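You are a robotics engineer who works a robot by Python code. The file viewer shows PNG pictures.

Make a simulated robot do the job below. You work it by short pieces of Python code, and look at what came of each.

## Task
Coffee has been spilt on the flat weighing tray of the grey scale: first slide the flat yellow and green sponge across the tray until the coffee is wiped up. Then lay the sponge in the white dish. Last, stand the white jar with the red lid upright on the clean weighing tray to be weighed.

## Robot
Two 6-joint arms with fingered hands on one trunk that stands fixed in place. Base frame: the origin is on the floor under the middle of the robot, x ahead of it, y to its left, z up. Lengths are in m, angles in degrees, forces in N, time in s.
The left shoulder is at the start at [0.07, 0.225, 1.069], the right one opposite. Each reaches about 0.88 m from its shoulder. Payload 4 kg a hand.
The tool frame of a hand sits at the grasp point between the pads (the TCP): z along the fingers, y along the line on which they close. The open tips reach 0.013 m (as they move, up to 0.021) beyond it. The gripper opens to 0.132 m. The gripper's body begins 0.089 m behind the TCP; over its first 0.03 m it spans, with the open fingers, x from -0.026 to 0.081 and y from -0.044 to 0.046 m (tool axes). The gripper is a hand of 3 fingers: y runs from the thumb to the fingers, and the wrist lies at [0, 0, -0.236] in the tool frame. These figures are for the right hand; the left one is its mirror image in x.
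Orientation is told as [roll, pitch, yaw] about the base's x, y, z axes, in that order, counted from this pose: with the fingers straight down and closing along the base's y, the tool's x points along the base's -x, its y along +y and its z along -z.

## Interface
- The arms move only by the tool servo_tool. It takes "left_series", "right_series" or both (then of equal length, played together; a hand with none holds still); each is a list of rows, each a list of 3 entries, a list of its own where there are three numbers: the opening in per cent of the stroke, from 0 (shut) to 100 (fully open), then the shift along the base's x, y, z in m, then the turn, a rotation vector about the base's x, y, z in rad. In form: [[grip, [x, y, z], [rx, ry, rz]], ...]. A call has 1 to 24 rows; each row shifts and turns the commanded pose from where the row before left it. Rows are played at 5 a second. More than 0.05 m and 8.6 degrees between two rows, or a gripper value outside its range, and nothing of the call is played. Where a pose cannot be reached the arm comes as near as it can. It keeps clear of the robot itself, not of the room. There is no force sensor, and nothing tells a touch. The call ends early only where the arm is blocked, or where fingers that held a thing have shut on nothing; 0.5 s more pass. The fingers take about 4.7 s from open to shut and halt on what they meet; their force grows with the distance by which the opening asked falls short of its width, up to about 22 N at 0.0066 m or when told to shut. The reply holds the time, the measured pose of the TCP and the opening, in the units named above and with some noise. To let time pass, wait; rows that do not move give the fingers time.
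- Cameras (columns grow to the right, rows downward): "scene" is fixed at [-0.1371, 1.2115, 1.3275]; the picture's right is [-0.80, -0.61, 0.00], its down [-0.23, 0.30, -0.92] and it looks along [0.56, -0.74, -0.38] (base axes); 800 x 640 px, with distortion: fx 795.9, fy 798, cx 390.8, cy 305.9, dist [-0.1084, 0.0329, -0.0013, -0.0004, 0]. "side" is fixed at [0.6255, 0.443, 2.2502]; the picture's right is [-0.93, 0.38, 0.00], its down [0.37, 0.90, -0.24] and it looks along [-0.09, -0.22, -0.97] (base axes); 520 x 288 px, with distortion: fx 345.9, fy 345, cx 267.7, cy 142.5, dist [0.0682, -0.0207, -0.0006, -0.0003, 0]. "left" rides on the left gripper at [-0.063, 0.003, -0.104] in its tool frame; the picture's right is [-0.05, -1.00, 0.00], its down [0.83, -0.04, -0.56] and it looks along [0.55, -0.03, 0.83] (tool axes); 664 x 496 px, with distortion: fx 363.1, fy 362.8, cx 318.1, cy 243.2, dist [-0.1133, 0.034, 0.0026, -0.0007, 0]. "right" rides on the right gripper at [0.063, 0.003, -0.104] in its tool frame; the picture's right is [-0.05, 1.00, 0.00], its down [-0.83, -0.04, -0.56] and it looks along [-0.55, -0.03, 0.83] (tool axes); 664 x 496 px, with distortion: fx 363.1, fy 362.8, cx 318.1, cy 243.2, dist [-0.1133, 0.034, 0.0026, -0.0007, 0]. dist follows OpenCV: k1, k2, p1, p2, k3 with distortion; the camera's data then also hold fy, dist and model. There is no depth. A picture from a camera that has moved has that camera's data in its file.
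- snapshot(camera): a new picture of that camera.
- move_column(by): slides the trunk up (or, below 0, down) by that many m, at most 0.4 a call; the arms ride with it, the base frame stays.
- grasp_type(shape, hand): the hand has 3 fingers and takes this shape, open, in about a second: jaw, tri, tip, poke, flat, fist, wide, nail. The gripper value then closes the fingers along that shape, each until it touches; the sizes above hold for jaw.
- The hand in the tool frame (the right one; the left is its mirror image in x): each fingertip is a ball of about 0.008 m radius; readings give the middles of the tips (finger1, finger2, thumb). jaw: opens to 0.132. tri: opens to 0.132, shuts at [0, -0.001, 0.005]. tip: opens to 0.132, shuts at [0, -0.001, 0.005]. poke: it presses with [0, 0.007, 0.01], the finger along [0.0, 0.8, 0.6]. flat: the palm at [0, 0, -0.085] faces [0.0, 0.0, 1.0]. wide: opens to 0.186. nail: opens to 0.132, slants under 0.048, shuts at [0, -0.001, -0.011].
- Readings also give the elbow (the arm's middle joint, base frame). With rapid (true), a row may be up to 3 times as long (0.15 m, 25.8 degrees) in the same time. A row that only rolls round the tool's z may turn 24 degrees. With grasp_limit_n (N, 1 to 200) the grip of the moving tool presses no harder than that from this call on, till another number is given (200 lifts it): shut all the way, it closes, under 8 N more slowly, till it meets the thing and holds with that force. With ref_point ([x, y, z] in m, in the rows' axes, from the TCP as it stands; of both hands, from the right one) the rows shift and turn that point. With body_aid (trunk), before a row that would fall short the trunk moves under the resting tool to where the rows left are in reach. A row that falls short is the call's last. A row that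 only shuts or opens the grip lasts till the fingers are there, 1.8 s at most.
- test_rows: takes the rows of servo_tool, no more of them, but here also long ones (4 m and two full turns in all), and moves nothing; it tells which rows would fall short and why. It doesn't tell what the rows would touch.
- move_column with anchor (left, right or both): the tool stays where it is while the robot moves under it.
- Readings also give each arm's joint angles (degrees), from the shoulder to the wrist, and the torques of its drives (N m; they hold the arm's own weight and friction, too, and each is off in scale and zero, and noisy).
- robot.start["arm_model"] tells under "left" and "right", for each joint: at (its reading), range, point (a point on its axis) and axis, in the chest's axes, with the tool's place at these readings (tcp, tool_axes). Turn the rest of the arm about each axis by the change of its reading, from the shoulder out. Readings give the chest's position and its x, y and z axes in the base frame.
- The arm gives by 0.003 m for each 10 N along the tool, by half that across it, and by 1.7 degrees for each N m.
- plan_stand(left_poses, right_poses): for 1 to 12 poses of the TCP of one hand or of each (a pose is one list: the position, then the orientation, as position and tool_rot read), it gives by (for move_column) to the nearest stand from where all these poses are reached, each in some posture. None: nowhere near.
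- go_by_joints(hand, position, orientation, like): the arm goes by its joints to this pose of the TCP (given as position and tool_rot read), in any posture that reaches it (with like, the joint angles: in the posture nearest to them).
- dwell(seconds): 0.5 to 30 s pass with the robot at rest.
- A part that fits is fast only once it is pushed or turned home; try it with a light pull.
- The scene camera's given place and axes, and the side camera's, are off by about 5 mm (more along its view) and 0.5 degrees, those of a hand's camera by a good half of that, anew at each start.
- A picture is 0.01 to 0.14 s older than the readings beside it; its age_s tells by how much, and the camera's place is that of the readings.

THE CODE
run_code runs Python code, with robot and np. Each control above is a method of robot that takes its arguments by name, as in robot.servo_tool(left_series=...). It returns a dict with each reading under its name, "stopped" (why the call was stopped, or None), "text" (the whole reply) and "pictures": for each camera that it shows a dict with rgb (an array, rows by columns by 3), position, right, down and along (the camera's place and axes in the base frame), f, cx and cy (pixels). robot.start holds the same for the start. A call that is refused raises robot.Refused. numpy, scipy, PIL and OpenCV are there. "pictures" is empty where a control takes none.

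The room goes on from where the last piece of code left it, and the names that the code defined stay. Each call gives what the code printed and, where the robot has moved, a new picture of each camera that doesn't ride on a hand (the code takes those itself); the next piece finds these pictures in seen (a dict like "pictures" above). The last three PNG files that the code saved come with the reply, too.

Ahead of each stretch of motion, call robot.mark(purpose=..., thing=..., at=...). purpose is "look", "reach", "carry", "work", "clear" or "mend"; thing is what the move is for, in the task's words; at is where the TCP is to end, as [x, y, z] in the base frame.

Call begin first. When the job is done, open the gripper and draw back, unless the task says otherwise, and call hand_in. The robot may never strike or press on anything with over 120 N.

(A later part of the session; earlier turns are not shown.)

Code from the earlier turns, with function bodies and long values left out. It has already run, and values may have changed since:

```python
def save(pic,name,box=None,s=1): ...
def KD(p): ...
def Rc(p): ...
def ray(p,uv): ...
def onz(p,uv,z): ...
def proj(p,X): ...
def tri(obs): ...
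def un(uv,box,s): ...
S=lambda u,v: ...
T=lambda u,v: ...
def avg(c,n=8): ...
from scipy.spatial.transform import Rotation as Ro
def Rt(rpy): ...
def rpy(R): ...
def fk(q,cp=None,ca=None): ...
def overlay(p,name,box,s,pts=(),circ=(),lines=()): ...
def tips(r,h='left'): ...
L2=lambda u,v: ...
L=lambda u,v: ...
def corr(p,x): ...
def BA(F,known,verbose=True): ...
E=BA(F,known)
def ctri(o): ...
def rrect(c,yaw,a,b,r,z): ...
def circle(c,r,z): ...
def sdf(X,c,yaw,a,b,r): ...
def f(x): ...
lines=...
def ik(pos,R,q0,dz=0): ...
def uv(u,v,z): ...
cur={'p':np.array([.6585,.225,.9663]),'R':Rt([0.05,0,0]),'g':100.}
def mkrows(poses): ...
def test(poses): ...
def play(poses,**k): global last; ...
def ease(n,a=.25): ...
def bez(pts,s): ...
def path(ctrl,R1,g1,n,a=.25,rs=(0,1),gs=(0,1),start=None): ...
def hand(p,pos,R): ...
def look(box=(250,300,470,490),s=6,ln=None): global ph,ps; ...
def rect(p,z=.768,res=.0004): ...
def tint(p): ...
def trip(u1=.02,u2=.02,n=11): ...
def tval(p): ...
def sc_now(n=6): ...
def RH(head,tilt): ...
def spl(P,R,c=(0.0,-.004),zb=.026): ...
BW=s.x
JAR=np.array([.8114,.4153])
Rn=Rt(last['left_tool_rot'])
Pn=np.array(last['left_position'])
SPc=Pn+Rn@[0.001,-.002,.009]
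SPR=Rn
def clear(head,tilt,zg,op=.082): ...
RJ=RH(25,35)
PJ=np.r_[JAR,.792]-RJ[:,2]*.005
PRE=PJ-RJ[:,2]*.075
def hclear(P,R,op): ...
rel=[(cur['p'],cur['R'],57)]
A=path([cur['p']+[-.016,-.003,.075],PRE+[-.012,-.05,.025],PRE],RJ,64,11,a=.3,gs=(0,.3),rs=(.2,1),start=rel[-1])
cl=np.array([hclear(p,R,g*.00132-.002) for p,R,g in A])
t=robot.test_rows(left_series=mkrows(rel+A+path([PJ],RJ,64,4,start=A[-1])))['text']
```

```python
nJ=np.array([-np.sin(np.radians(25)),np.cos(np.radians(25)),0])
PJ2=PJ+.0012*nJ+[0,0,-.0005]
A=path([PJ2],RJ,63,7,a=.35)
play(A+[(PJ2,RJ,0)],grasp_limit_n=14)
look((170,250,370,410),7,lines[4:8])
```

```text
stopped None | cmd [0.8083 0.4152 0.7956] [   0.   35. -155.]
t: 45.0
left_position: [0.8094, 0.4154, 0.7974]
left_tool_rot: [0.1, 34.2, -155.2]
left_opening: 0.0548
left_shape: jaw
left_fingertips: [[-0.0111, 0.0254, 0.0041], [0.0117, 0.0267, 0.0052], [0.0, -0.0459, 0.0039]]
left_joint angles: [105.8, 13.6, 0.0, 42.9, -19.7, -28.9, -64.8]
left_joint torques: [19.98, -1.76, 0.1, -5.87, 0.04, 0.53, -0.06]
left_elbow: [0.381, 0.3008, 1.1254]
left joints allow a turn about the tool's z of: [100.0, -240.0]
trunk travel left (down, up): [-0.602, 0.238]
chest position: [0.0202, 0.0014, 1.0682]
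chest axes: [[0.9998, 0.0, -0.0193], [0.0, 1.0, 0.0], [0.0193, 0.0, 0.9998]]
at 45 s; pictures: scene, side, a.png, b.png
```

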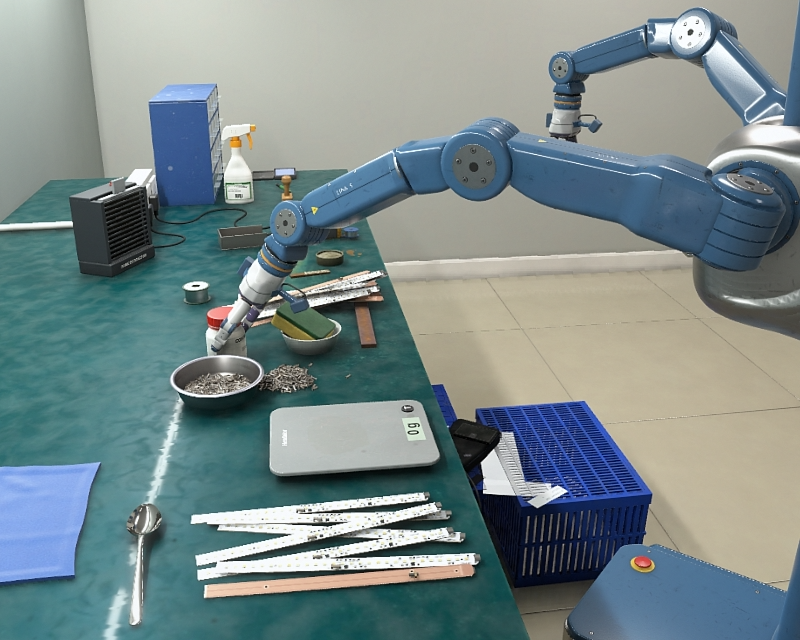

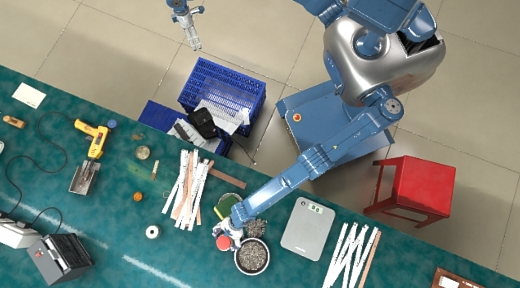

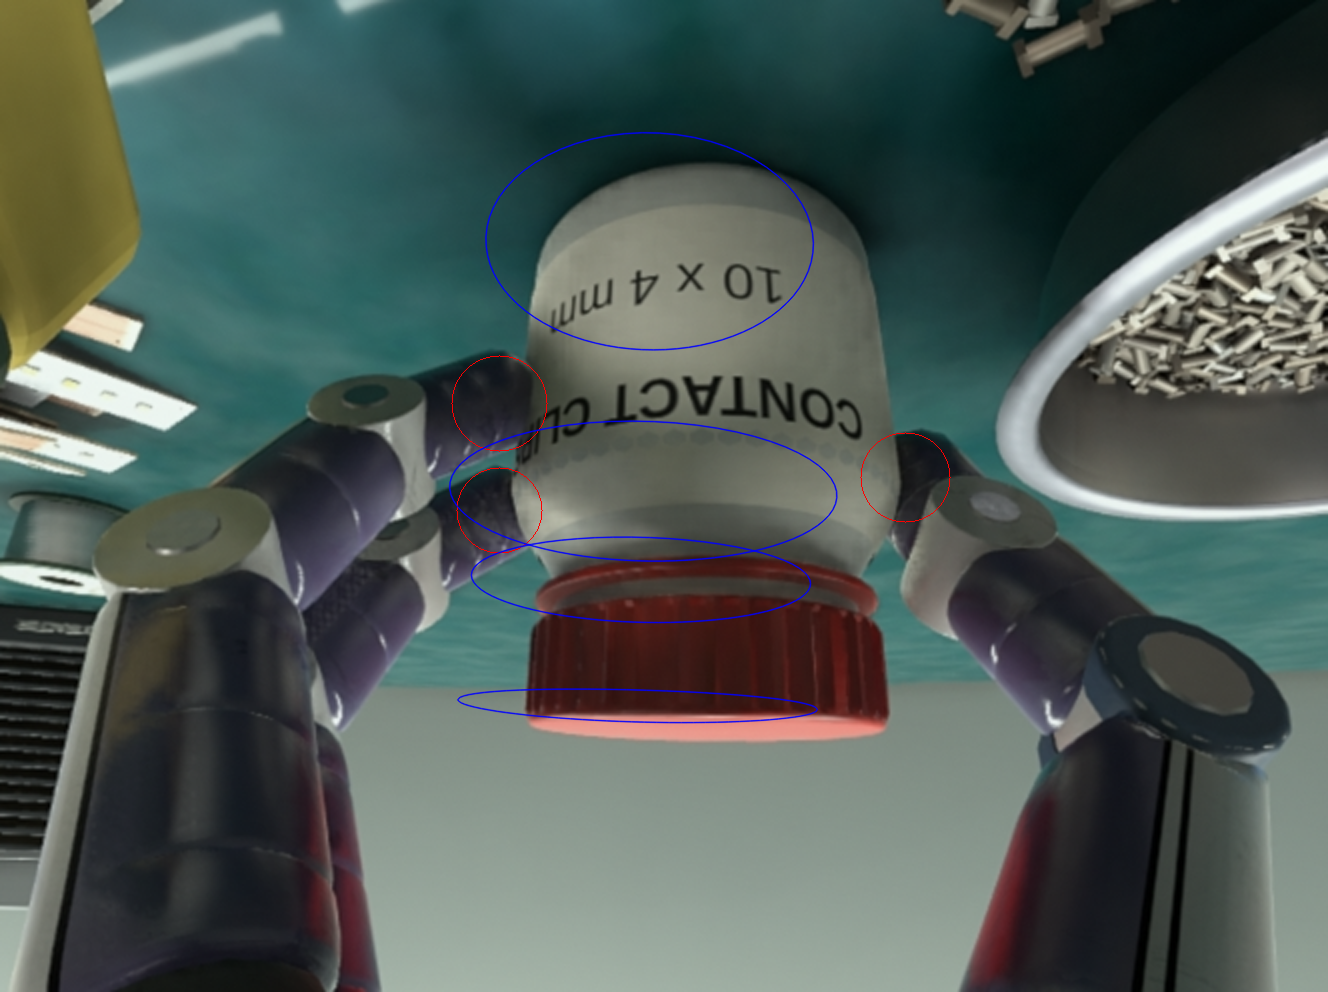

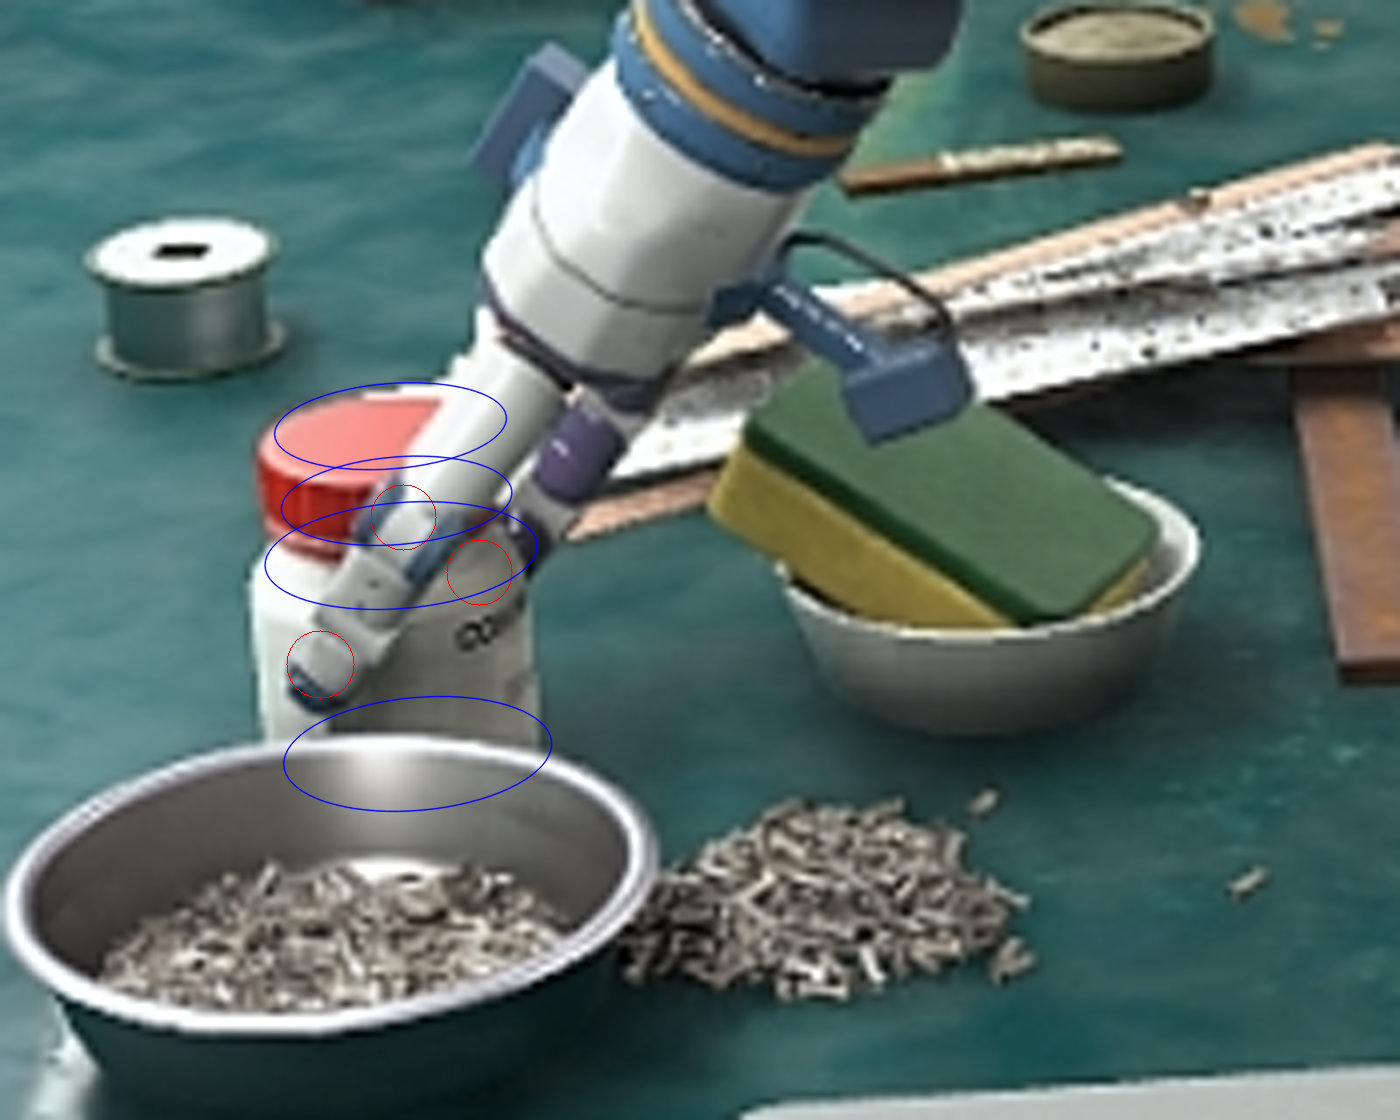

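```python
phJ=ph
RP=RH(68,35);off=np.array([0,-.009,.005])
PP=uv(.019,0,0)-RP@off;PP[2]=PJ2[2]+.0165
HP=PP+[0,0,.014]
A=path([PJ2+[-.004,0,.085],PJ2+[-.06,0,.10],HP+[.03,-.005,.075],HP],RP,0,22,a=.3,rs=(.12,.9))
q=last['left_joint angles']
for p,R,g in A:
    q,e=ik(p,R,q);c=p+R@off;zb=p[2]-PJ2[2]+.75
    print(p,q.round(0),round(e,3),'bowl gap',round(np.linalg.norm(c[:2]-BW[:2])-BW[2]-.033,3),round(zb-BW[3],3))
t=robot.test_rows(left_series=mkrows(A+[(PP,RP,0)]))['text'];print(t)
if 'every row is in reach' in t:
    robot.mark(purpose='carry',thing='white jar with the red lid',at=PP.tolist())
    play(A)
    look((260,320,450,490),6,[(circle(uv(.019,0,0),.032,.768),(0,0,255)),(circle(uv(.019,0,0),.032,.782),(0,255,255)),(circle(uv(.019,0,0),.027,.867),(0,255,255))])
```

```text
[0.8082 0.4152 0.7976] [107.  14.   0.  45. -22. -27. -63.] 0.0 bowl gap 0.017 -0.031
[0.8077 0.4152 0.8034] [107.  14.   0.  45. -22. -27. -63.] 0.0 bowl gap 0.016 -0.026
[0.8064 0.4152 0.813 ] [109.  14.   0.  47. -23. -28. -62.] 0.0 bowl gap 0.015 -0.016
[0.803  0.4155 0.8262] [112.  14.   0.  49. -24. -28. -62.] 0.0 bowl gap 0.013 -0.003
[0.7951 0.4166 0.8417] [115.  15.   0.  54. -26. -27. -60.] 0.0 bowl gap 0.007 0.013
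[0.7804 0.4194 0.8568] [120.  15.   0.  59. -33. -27. -52.] 0.0 bowl gap -0.004 0.028
[0.7592 0.4244 0.8686] [124.  16.   0.  66. -41. -27. -42.] 0.0 bowl gap -0.018 0.04
[0.7356 0.4307 0.8762] [129.  17.   0.  73. -50. -28. -31.] 0.0 bowl gap -0.029 0.047
[0.7114 0.4377 0.8807] [133.  18.   0.  79. -58. -29. -21.] 0.0 bowl gap -0.034 0.052
[0.687  0.4451 0.8831] [136.  20.   0.  85. -65. -30. -12.] 0.0 bowl gap -0.03 0.054
[0.6627 0.4528 0.8839] [139.  22.   0.  90. -72. -32.  -4.] 0.0 bowl gap -0.019 0.055
[0.6383 0.4606 0.8833] [142.  24.   0.  94. -78. -35.   3.] 0.0 bowl gap -0.002 0.054
[0.6142 0.4687 0.8813] [144.  26.   0.  99. -83. -38.   9.] 0.0 bowl gap 0.018 0.052
[0.5901 0.4767 0.8779] [146.  29.   0. 102. -87. -41.  15.] 0.0 bowl gap 0.04 0.049
[0.5664 0.4848 0.8729] [148.  33.   0. 106. -91. -45.  20.] 0.0 bowl gap 0.062 0.044
[0.5438 0.4924 0.866 ] [150.  36.   0. 109. -95. -49.  25.] 0.0 bowl gap 0.084 0.037
[0.5251 0.4987 0.858 ] [151.  40.   0. 111. -98. -52.  28.] 0.0 bowl gap 0.103 0.029
[0.5109 0.5033 0.8492] [ 151.   43.    0.  114. -102.  -55.   30.] 0.0 bowl gap 0.117 0.02
[0.5011 0.5063 0.8404] [ 152.   47.    0.  115. -105.  -57.   31.] 0.0 bowl gap 0.127 0.011
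[0.4953 0.5079 0.8329] [ 152.   49.    0.  116. -108.  -58.   32.] 0.0 bowl gap 0.133 0.004
[0.4926 0.5085 0.8278] [ 151.   50.    0.  116. -109.  -58.   33.] 0.0 bowl gap 0.135 -0.001
[0.4918 0.5086 0.8261] [ 151.   50.    0.  116. -109.  -58.   33.] 0.0 bowl gap 0.136 -0.003
every row is in reach
left fingertips at the last pose, as now bent (base frame): [[0.514, 0.493, 0.803], [0.522, 0.511, 0.817], [0.451, 0.528, 0.811]]
stopped None | cmd [0.4918 0.5086 0.8261] [   0.   35. -112.]
t: 49.6
left_position: [0.4932, 0.5086, 0.8291]
left_tool_rot: [-0.4, 34.7, -112.3]
left_opening: 0.0544
left_shape: jaw
left_fingertips: [[-0.0111, 0.0254, 0.0041], [0.0117, 0.0267, 0.0052], [0.0, -0.0459, 0.0039]]
left_joint angles: [151.2, 49.1, 0.0, 116.1, -107.9, -57.9, 32.0]
left_joint torques: [10.65, -9.02, 0.28, -2.8, -0.4, -0.33, -0.07]
left_elbow: [0.1969, 0.4692, 1.2387]
left joints allow a turn about the tool's z of: [200.0, -140.0]
trunk travel left (down, up): [-0.602, 0.238]
chest position: [0.0201, 0.0017, 1.0682]
chest axes: [[0.9998, 0.0, -0.0192], [0.0, 1.0, -0.0003], [0.0192, 0.0003, 0.9998]]
at 50 s; pictures: scene, side, a.png, b.png
```

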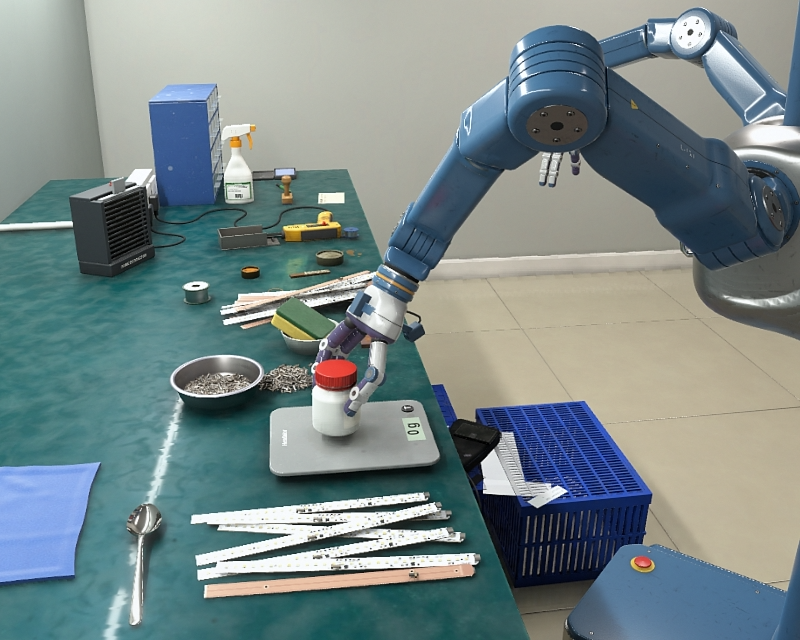

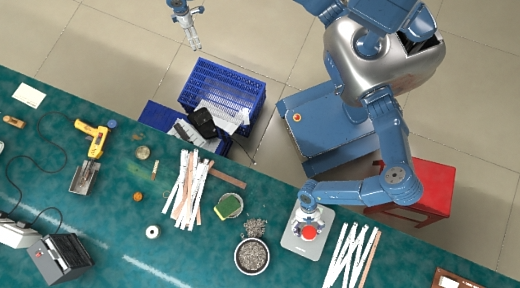

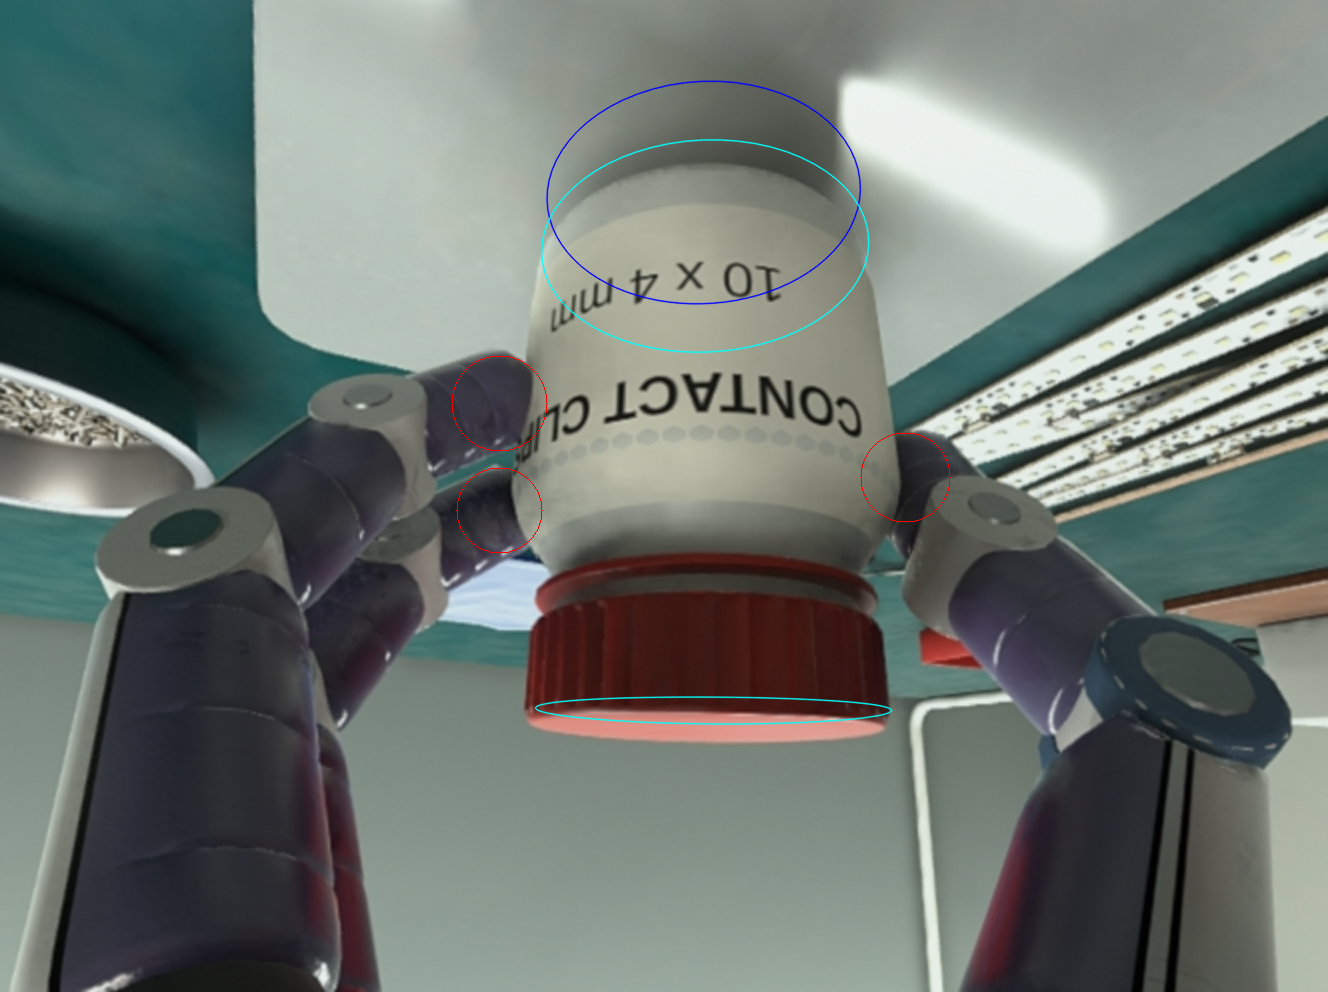

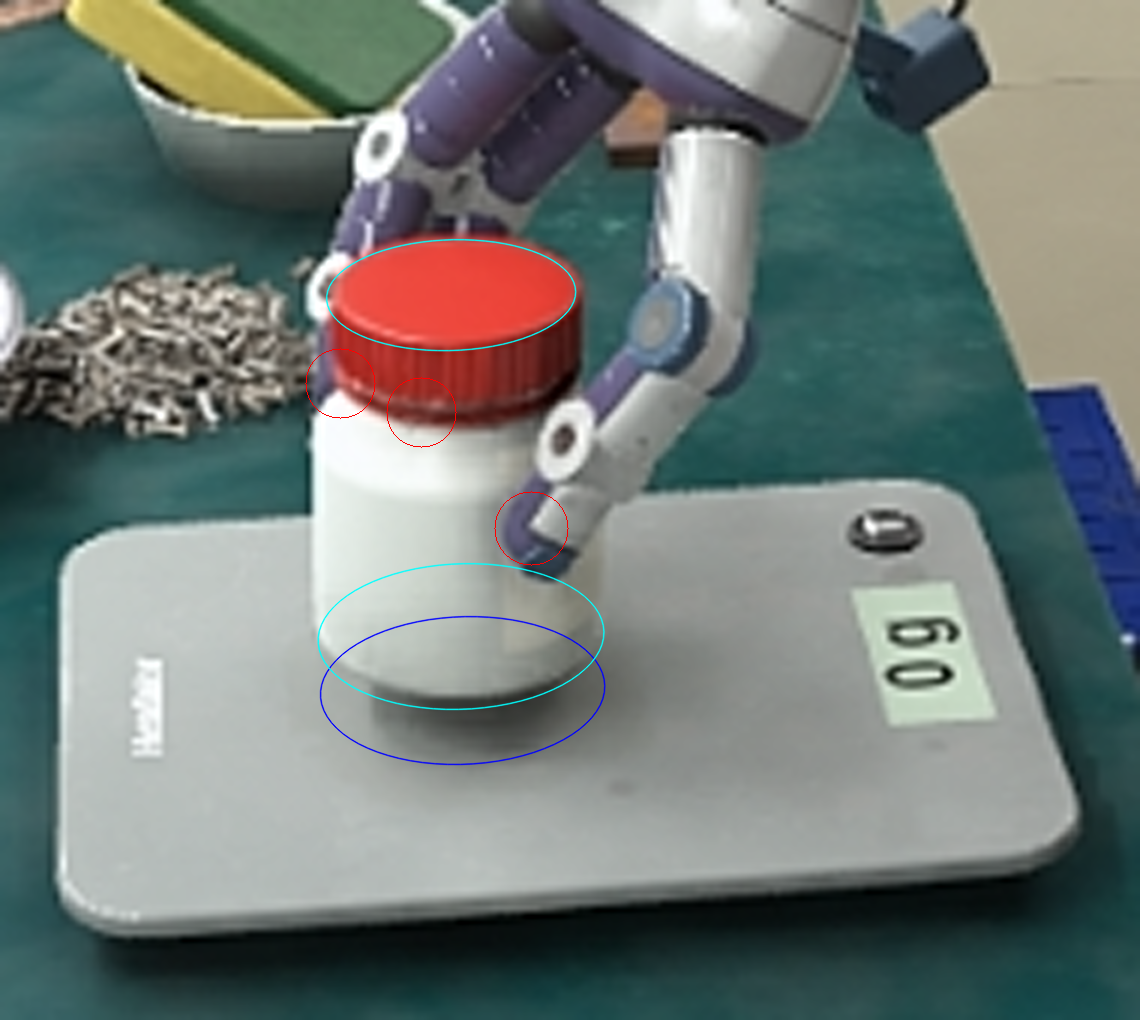

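```python
play(path([HP+[0,0,-.0145]],RP,0,5,a=.45))
look((260,320,450,490),6)
```

```text
stopped None | cmd [0.4918 0.5086 0.8116] [   0.   35. -112.]
t: 51.0
left_position: [0.4939, 0.5073, 0.8148]
left_tool_rot: [-0.4, 34.7, -112.3]
left_opening: 0.0544
left_shape: jaw
left_fingertips: [[-0.0111, 0.0254, 0.0041], [0.0117, 0.0267, 0.0052], [0.0, -0.0459, 0.0039]]
left_joint angles: [148.4, 48.1, 0.0, 115.5, -109.2, -56.1, 34.4]
left_joint torques: [10.46, -7.42, 0.23, -1.79, -0.11, -0.08, -0.11]
left_elbow: [0.2065, 0.4646, 1.2361]
left joints allow a turn about the tool's z of: [200.0, -130.0]
trunk travel left (down, up): [-0.602, 0.238]
chest position: [0.0198, 0.0013, 1.0683]
chest axes: [[0.9998, 0.0, -0.0189], [0.0, 1.0, 0.0002], [0.0189, -0.0002, 0.9998]]
at 51 s; pictures: scene, side, a.png, b.png
```

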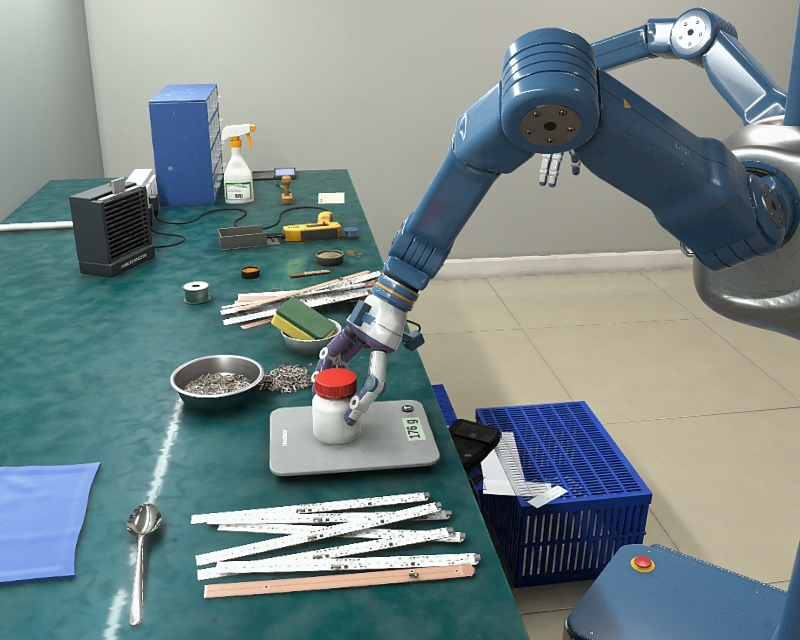

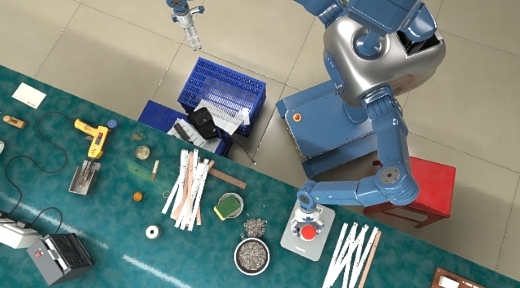

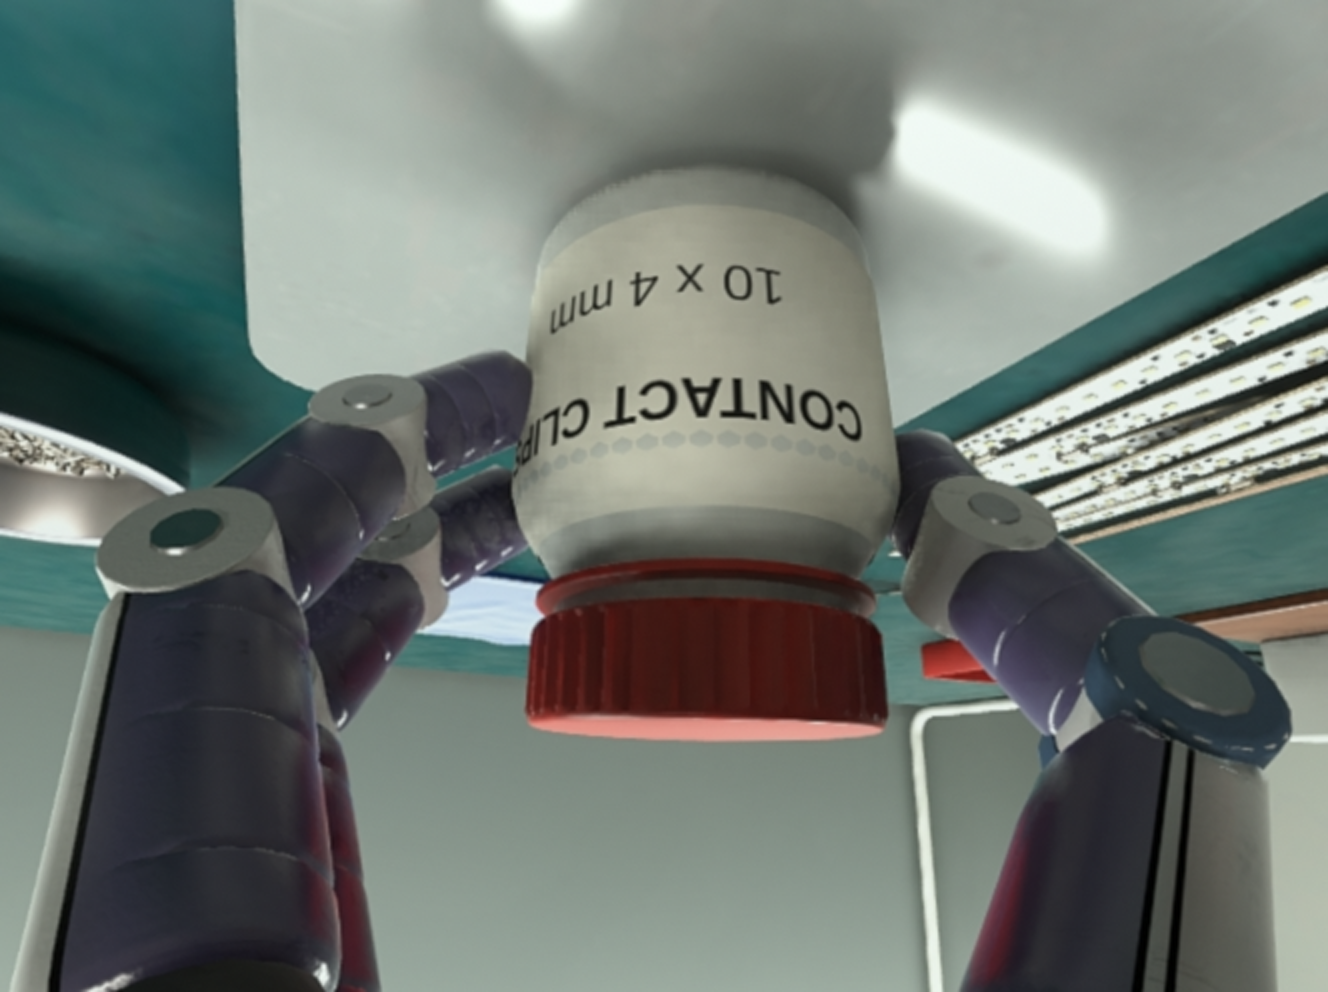

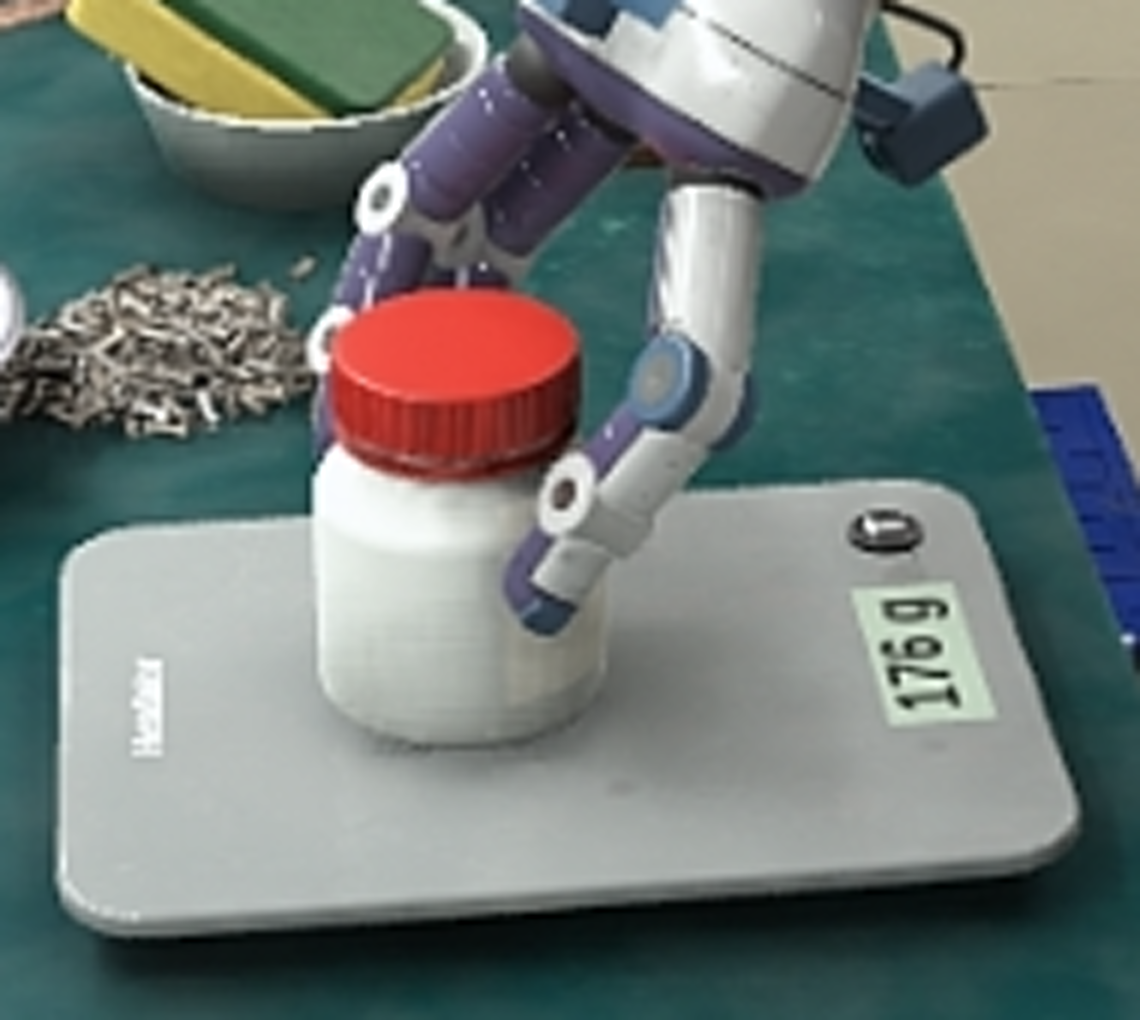

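```python
p0=cur['p'].copy();JAR=(p0+RP@off)[:2]
rel=[(p0,RP,80)]
END=np.array([.485,.395,.90])
A=path([p0-RP[:,2]*.07,END],RH(68,22),100,9,a=.35,gs=(0,.6),rs=(.15,1),start=rel[-1])
q=last['left_joint angles'];ok=True
for p,R,g in A:
    q,e=ik(p,R,q);c=hclear(p,R,g*.00132-.002);print(p,q.round(0),round(e,3),c);ok&=e<.002 and c.min()>5
t=robot.test_rows(left_series=mkrows(rel+A))['text'];print(t)
if ok and 'every row is in reach' in t:
    robot.mark(purpose='clear',thing='white jar with the red lid',at=END.tolist())
    play(rel+A)
    look((190,280,450,490),5)
    pd=avg('side',4);pd['name']='side';overlay(corr(pd,E),'c.png',(200,165,350,288),7,lines=[lines[2],lines[-1],(circle(BW[:2],BW[2],BW[3]),(0,255,0))])
```

```text
[0.491  0.5064 0.8149] [ 149.   49.    0.  117. -110.  -57.   36.] 0.0 [194.7  99.7  12.3]
[0.4887 0.4995 0.8244] [ 151.   48.    0.  118. -109.  -58.   35.] 0.0 [192.8 104.5  18.5]
[0.4856 0.4867 0.8395] [ 154.   47.    0.  119. -105.  -58.   33.] 0.0 [188.5 113.5  23.3]
[0.4831 0.4687 0.8566] [157.  44.   0. 120. -98. -57.  30.] 0.0 [183.3 125.9  34.8]
[0.4821 0.4486 0.8717] [159.  40.   0. 120. -90. -55.  27.] 0.0 [178.6 139.1  51.6]
[0.4825 0.4273 0.8848] [160.  35.   0. 120. -81. -52.  24.] 0.0 [177.  154.3  68.6]
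[0.4836 0.4095 0.8937] [161.  31.   0. 120. -74. -49.  21.] 0.0 [175.1 166.6  83.2]
[0.4846 0.3986 0.8985] [161.  28.   0. 119. -69. -48.  18.] 0.0 [174.3 173.9  92.3]
[0.485 0.395 0.9  ] [161.  27.   0. 119. -68. -48.  18.] 0.0 [174.2 176.3  95.4]
every row is in reach
left fingertips at the last pose, as now bent (base frame): [[0.506, 0.377, 0.893], [0.516, 0.397, 0.902], [0.444, 0.414, 0.898]]
stopped None | cmd [0.485 0.395 0.9  ] [   0.   22. -112.]
t: 55.1
left_position: [0.4847, 0.3961, 0.9023]
left_tool_rot: [0.1, 21.6, -112.2]
left_opening: 0.1321
left_shape: jaw
left_fingertips: [[-0.0121, 0.0747, 0.005], [0.0123, 0.0741, 0.0047], [-0.0006, -0.0746, 0.0042]]
left_joint angles: [161.4, 27.5, 0.0, 118.9, -67.0, -48.0, 16.6]
left_joint torques: [10.37, -5.21, 0.16, -3.79, -0.26, -0.08, -0.06]
left_elbow: [0.188, 0.3718, 1.3309]
left joints allow a turn about the tool's z of: [180.0, -150.0]
trunk travel left (down, up): [-0.602, 0.238]
chest position: [0.0199, 0.0016, 1.0682]
chest axes: [[0.9998, 0.0, -0.019], [0.0, 1.0, -0.0001], [0.019, 0.0001, 0.9998]]
at 55 s; pictures: scene, side, a.png, b.png, c.png
```

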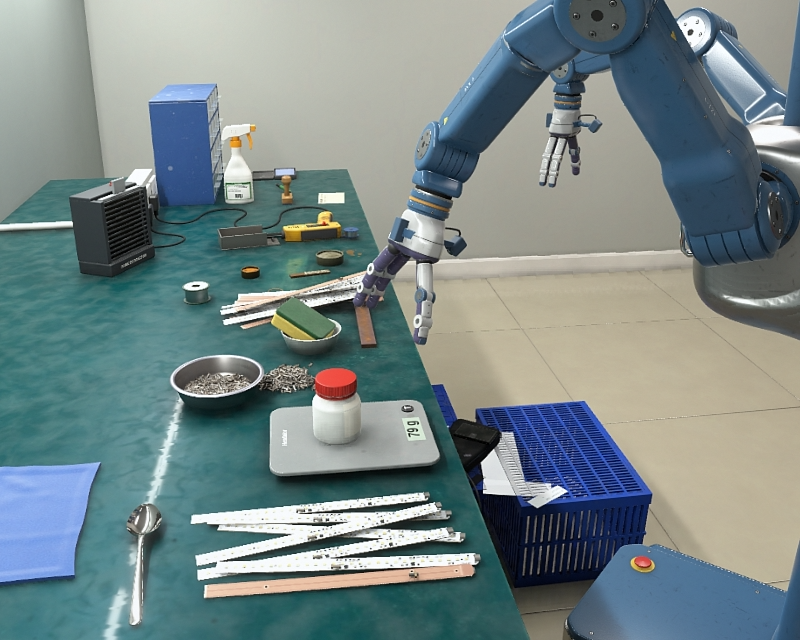

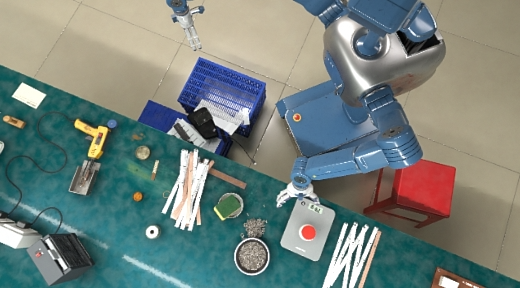

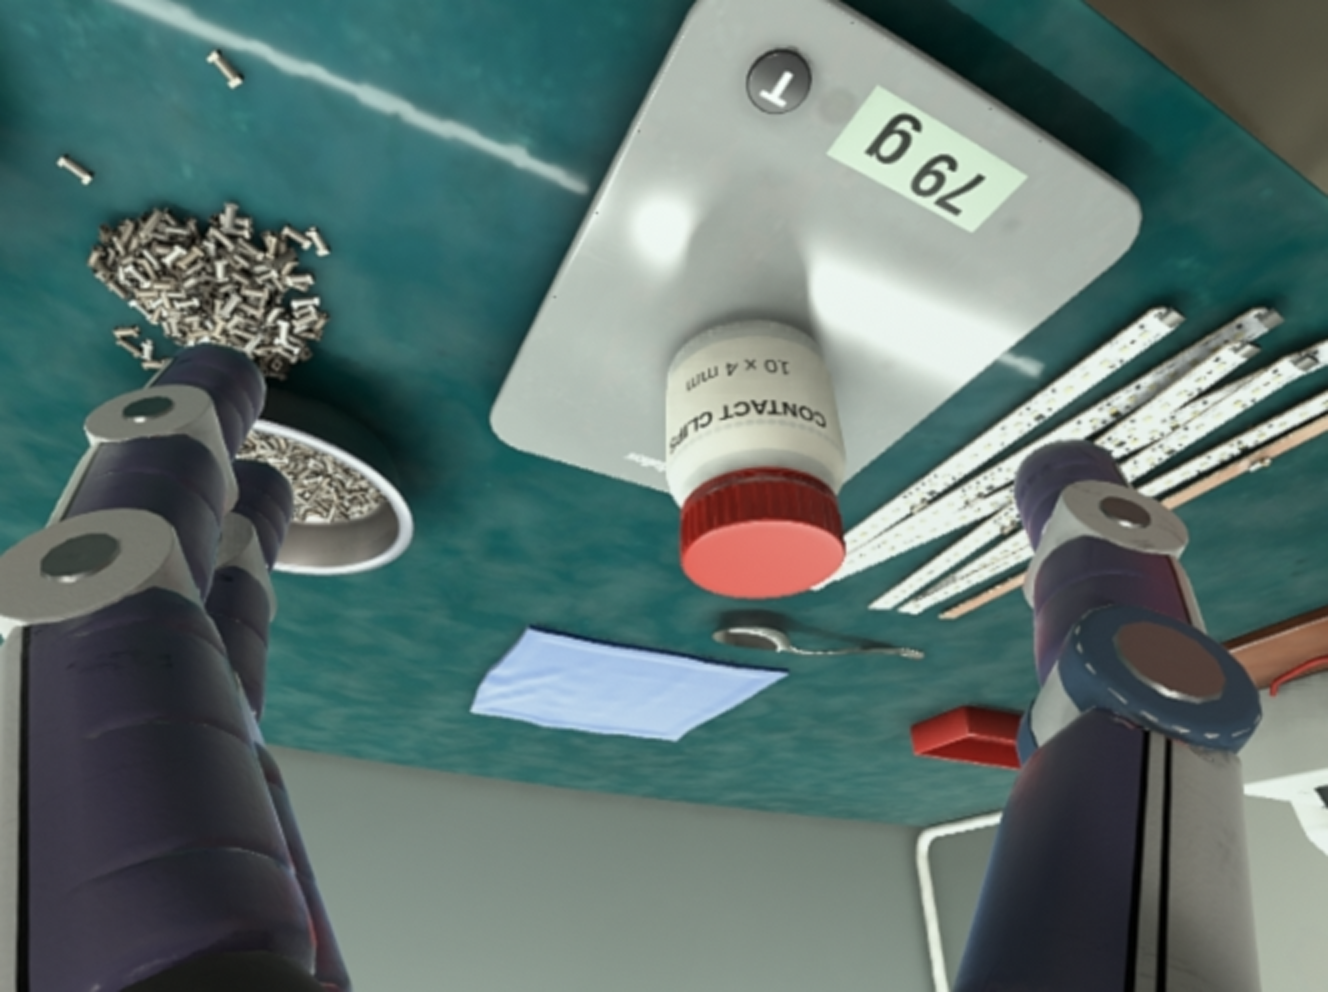

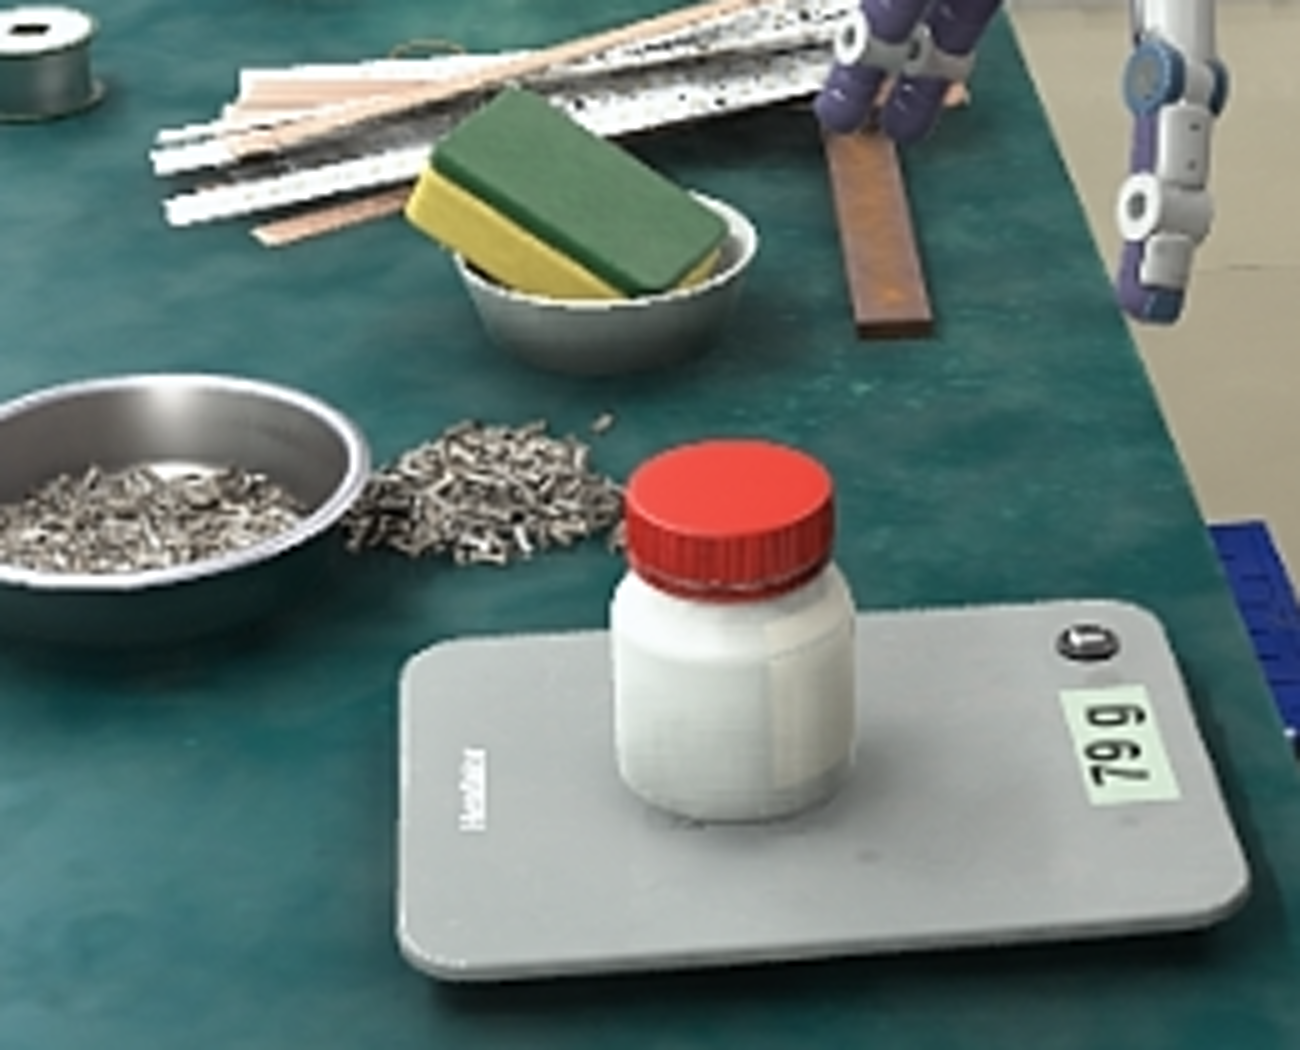

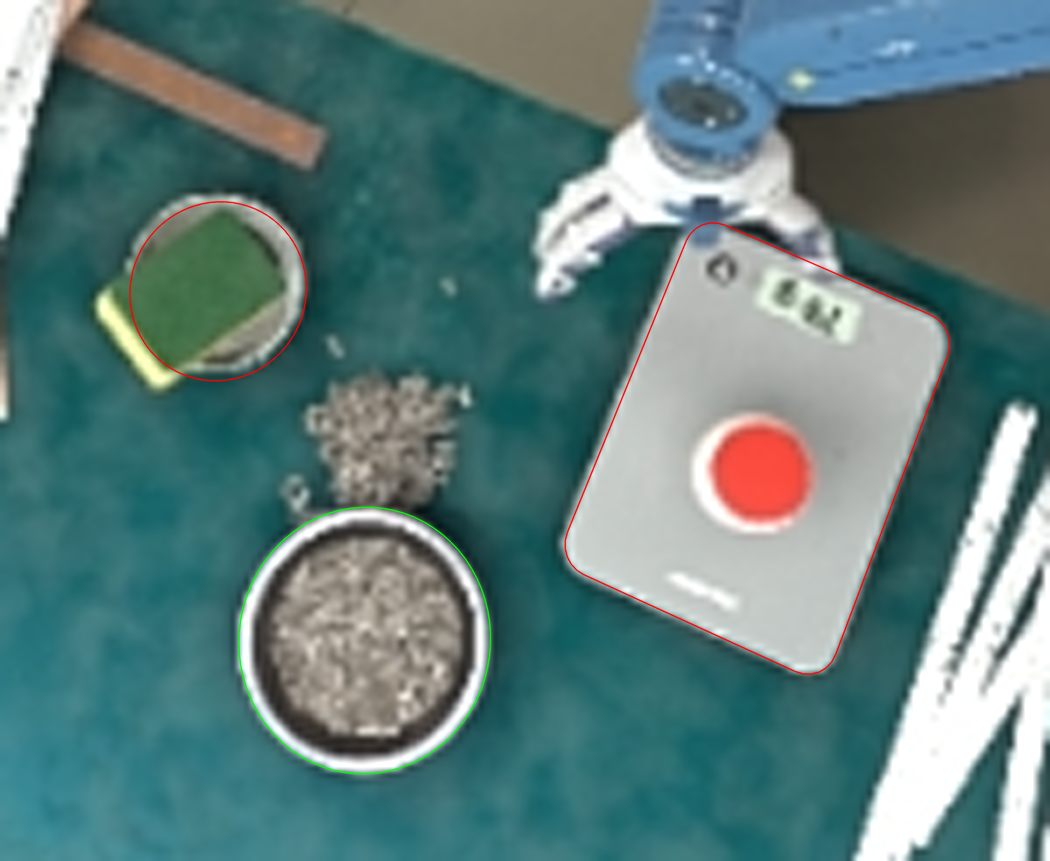

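Request:
hand_in()

```text
Handed in.
```

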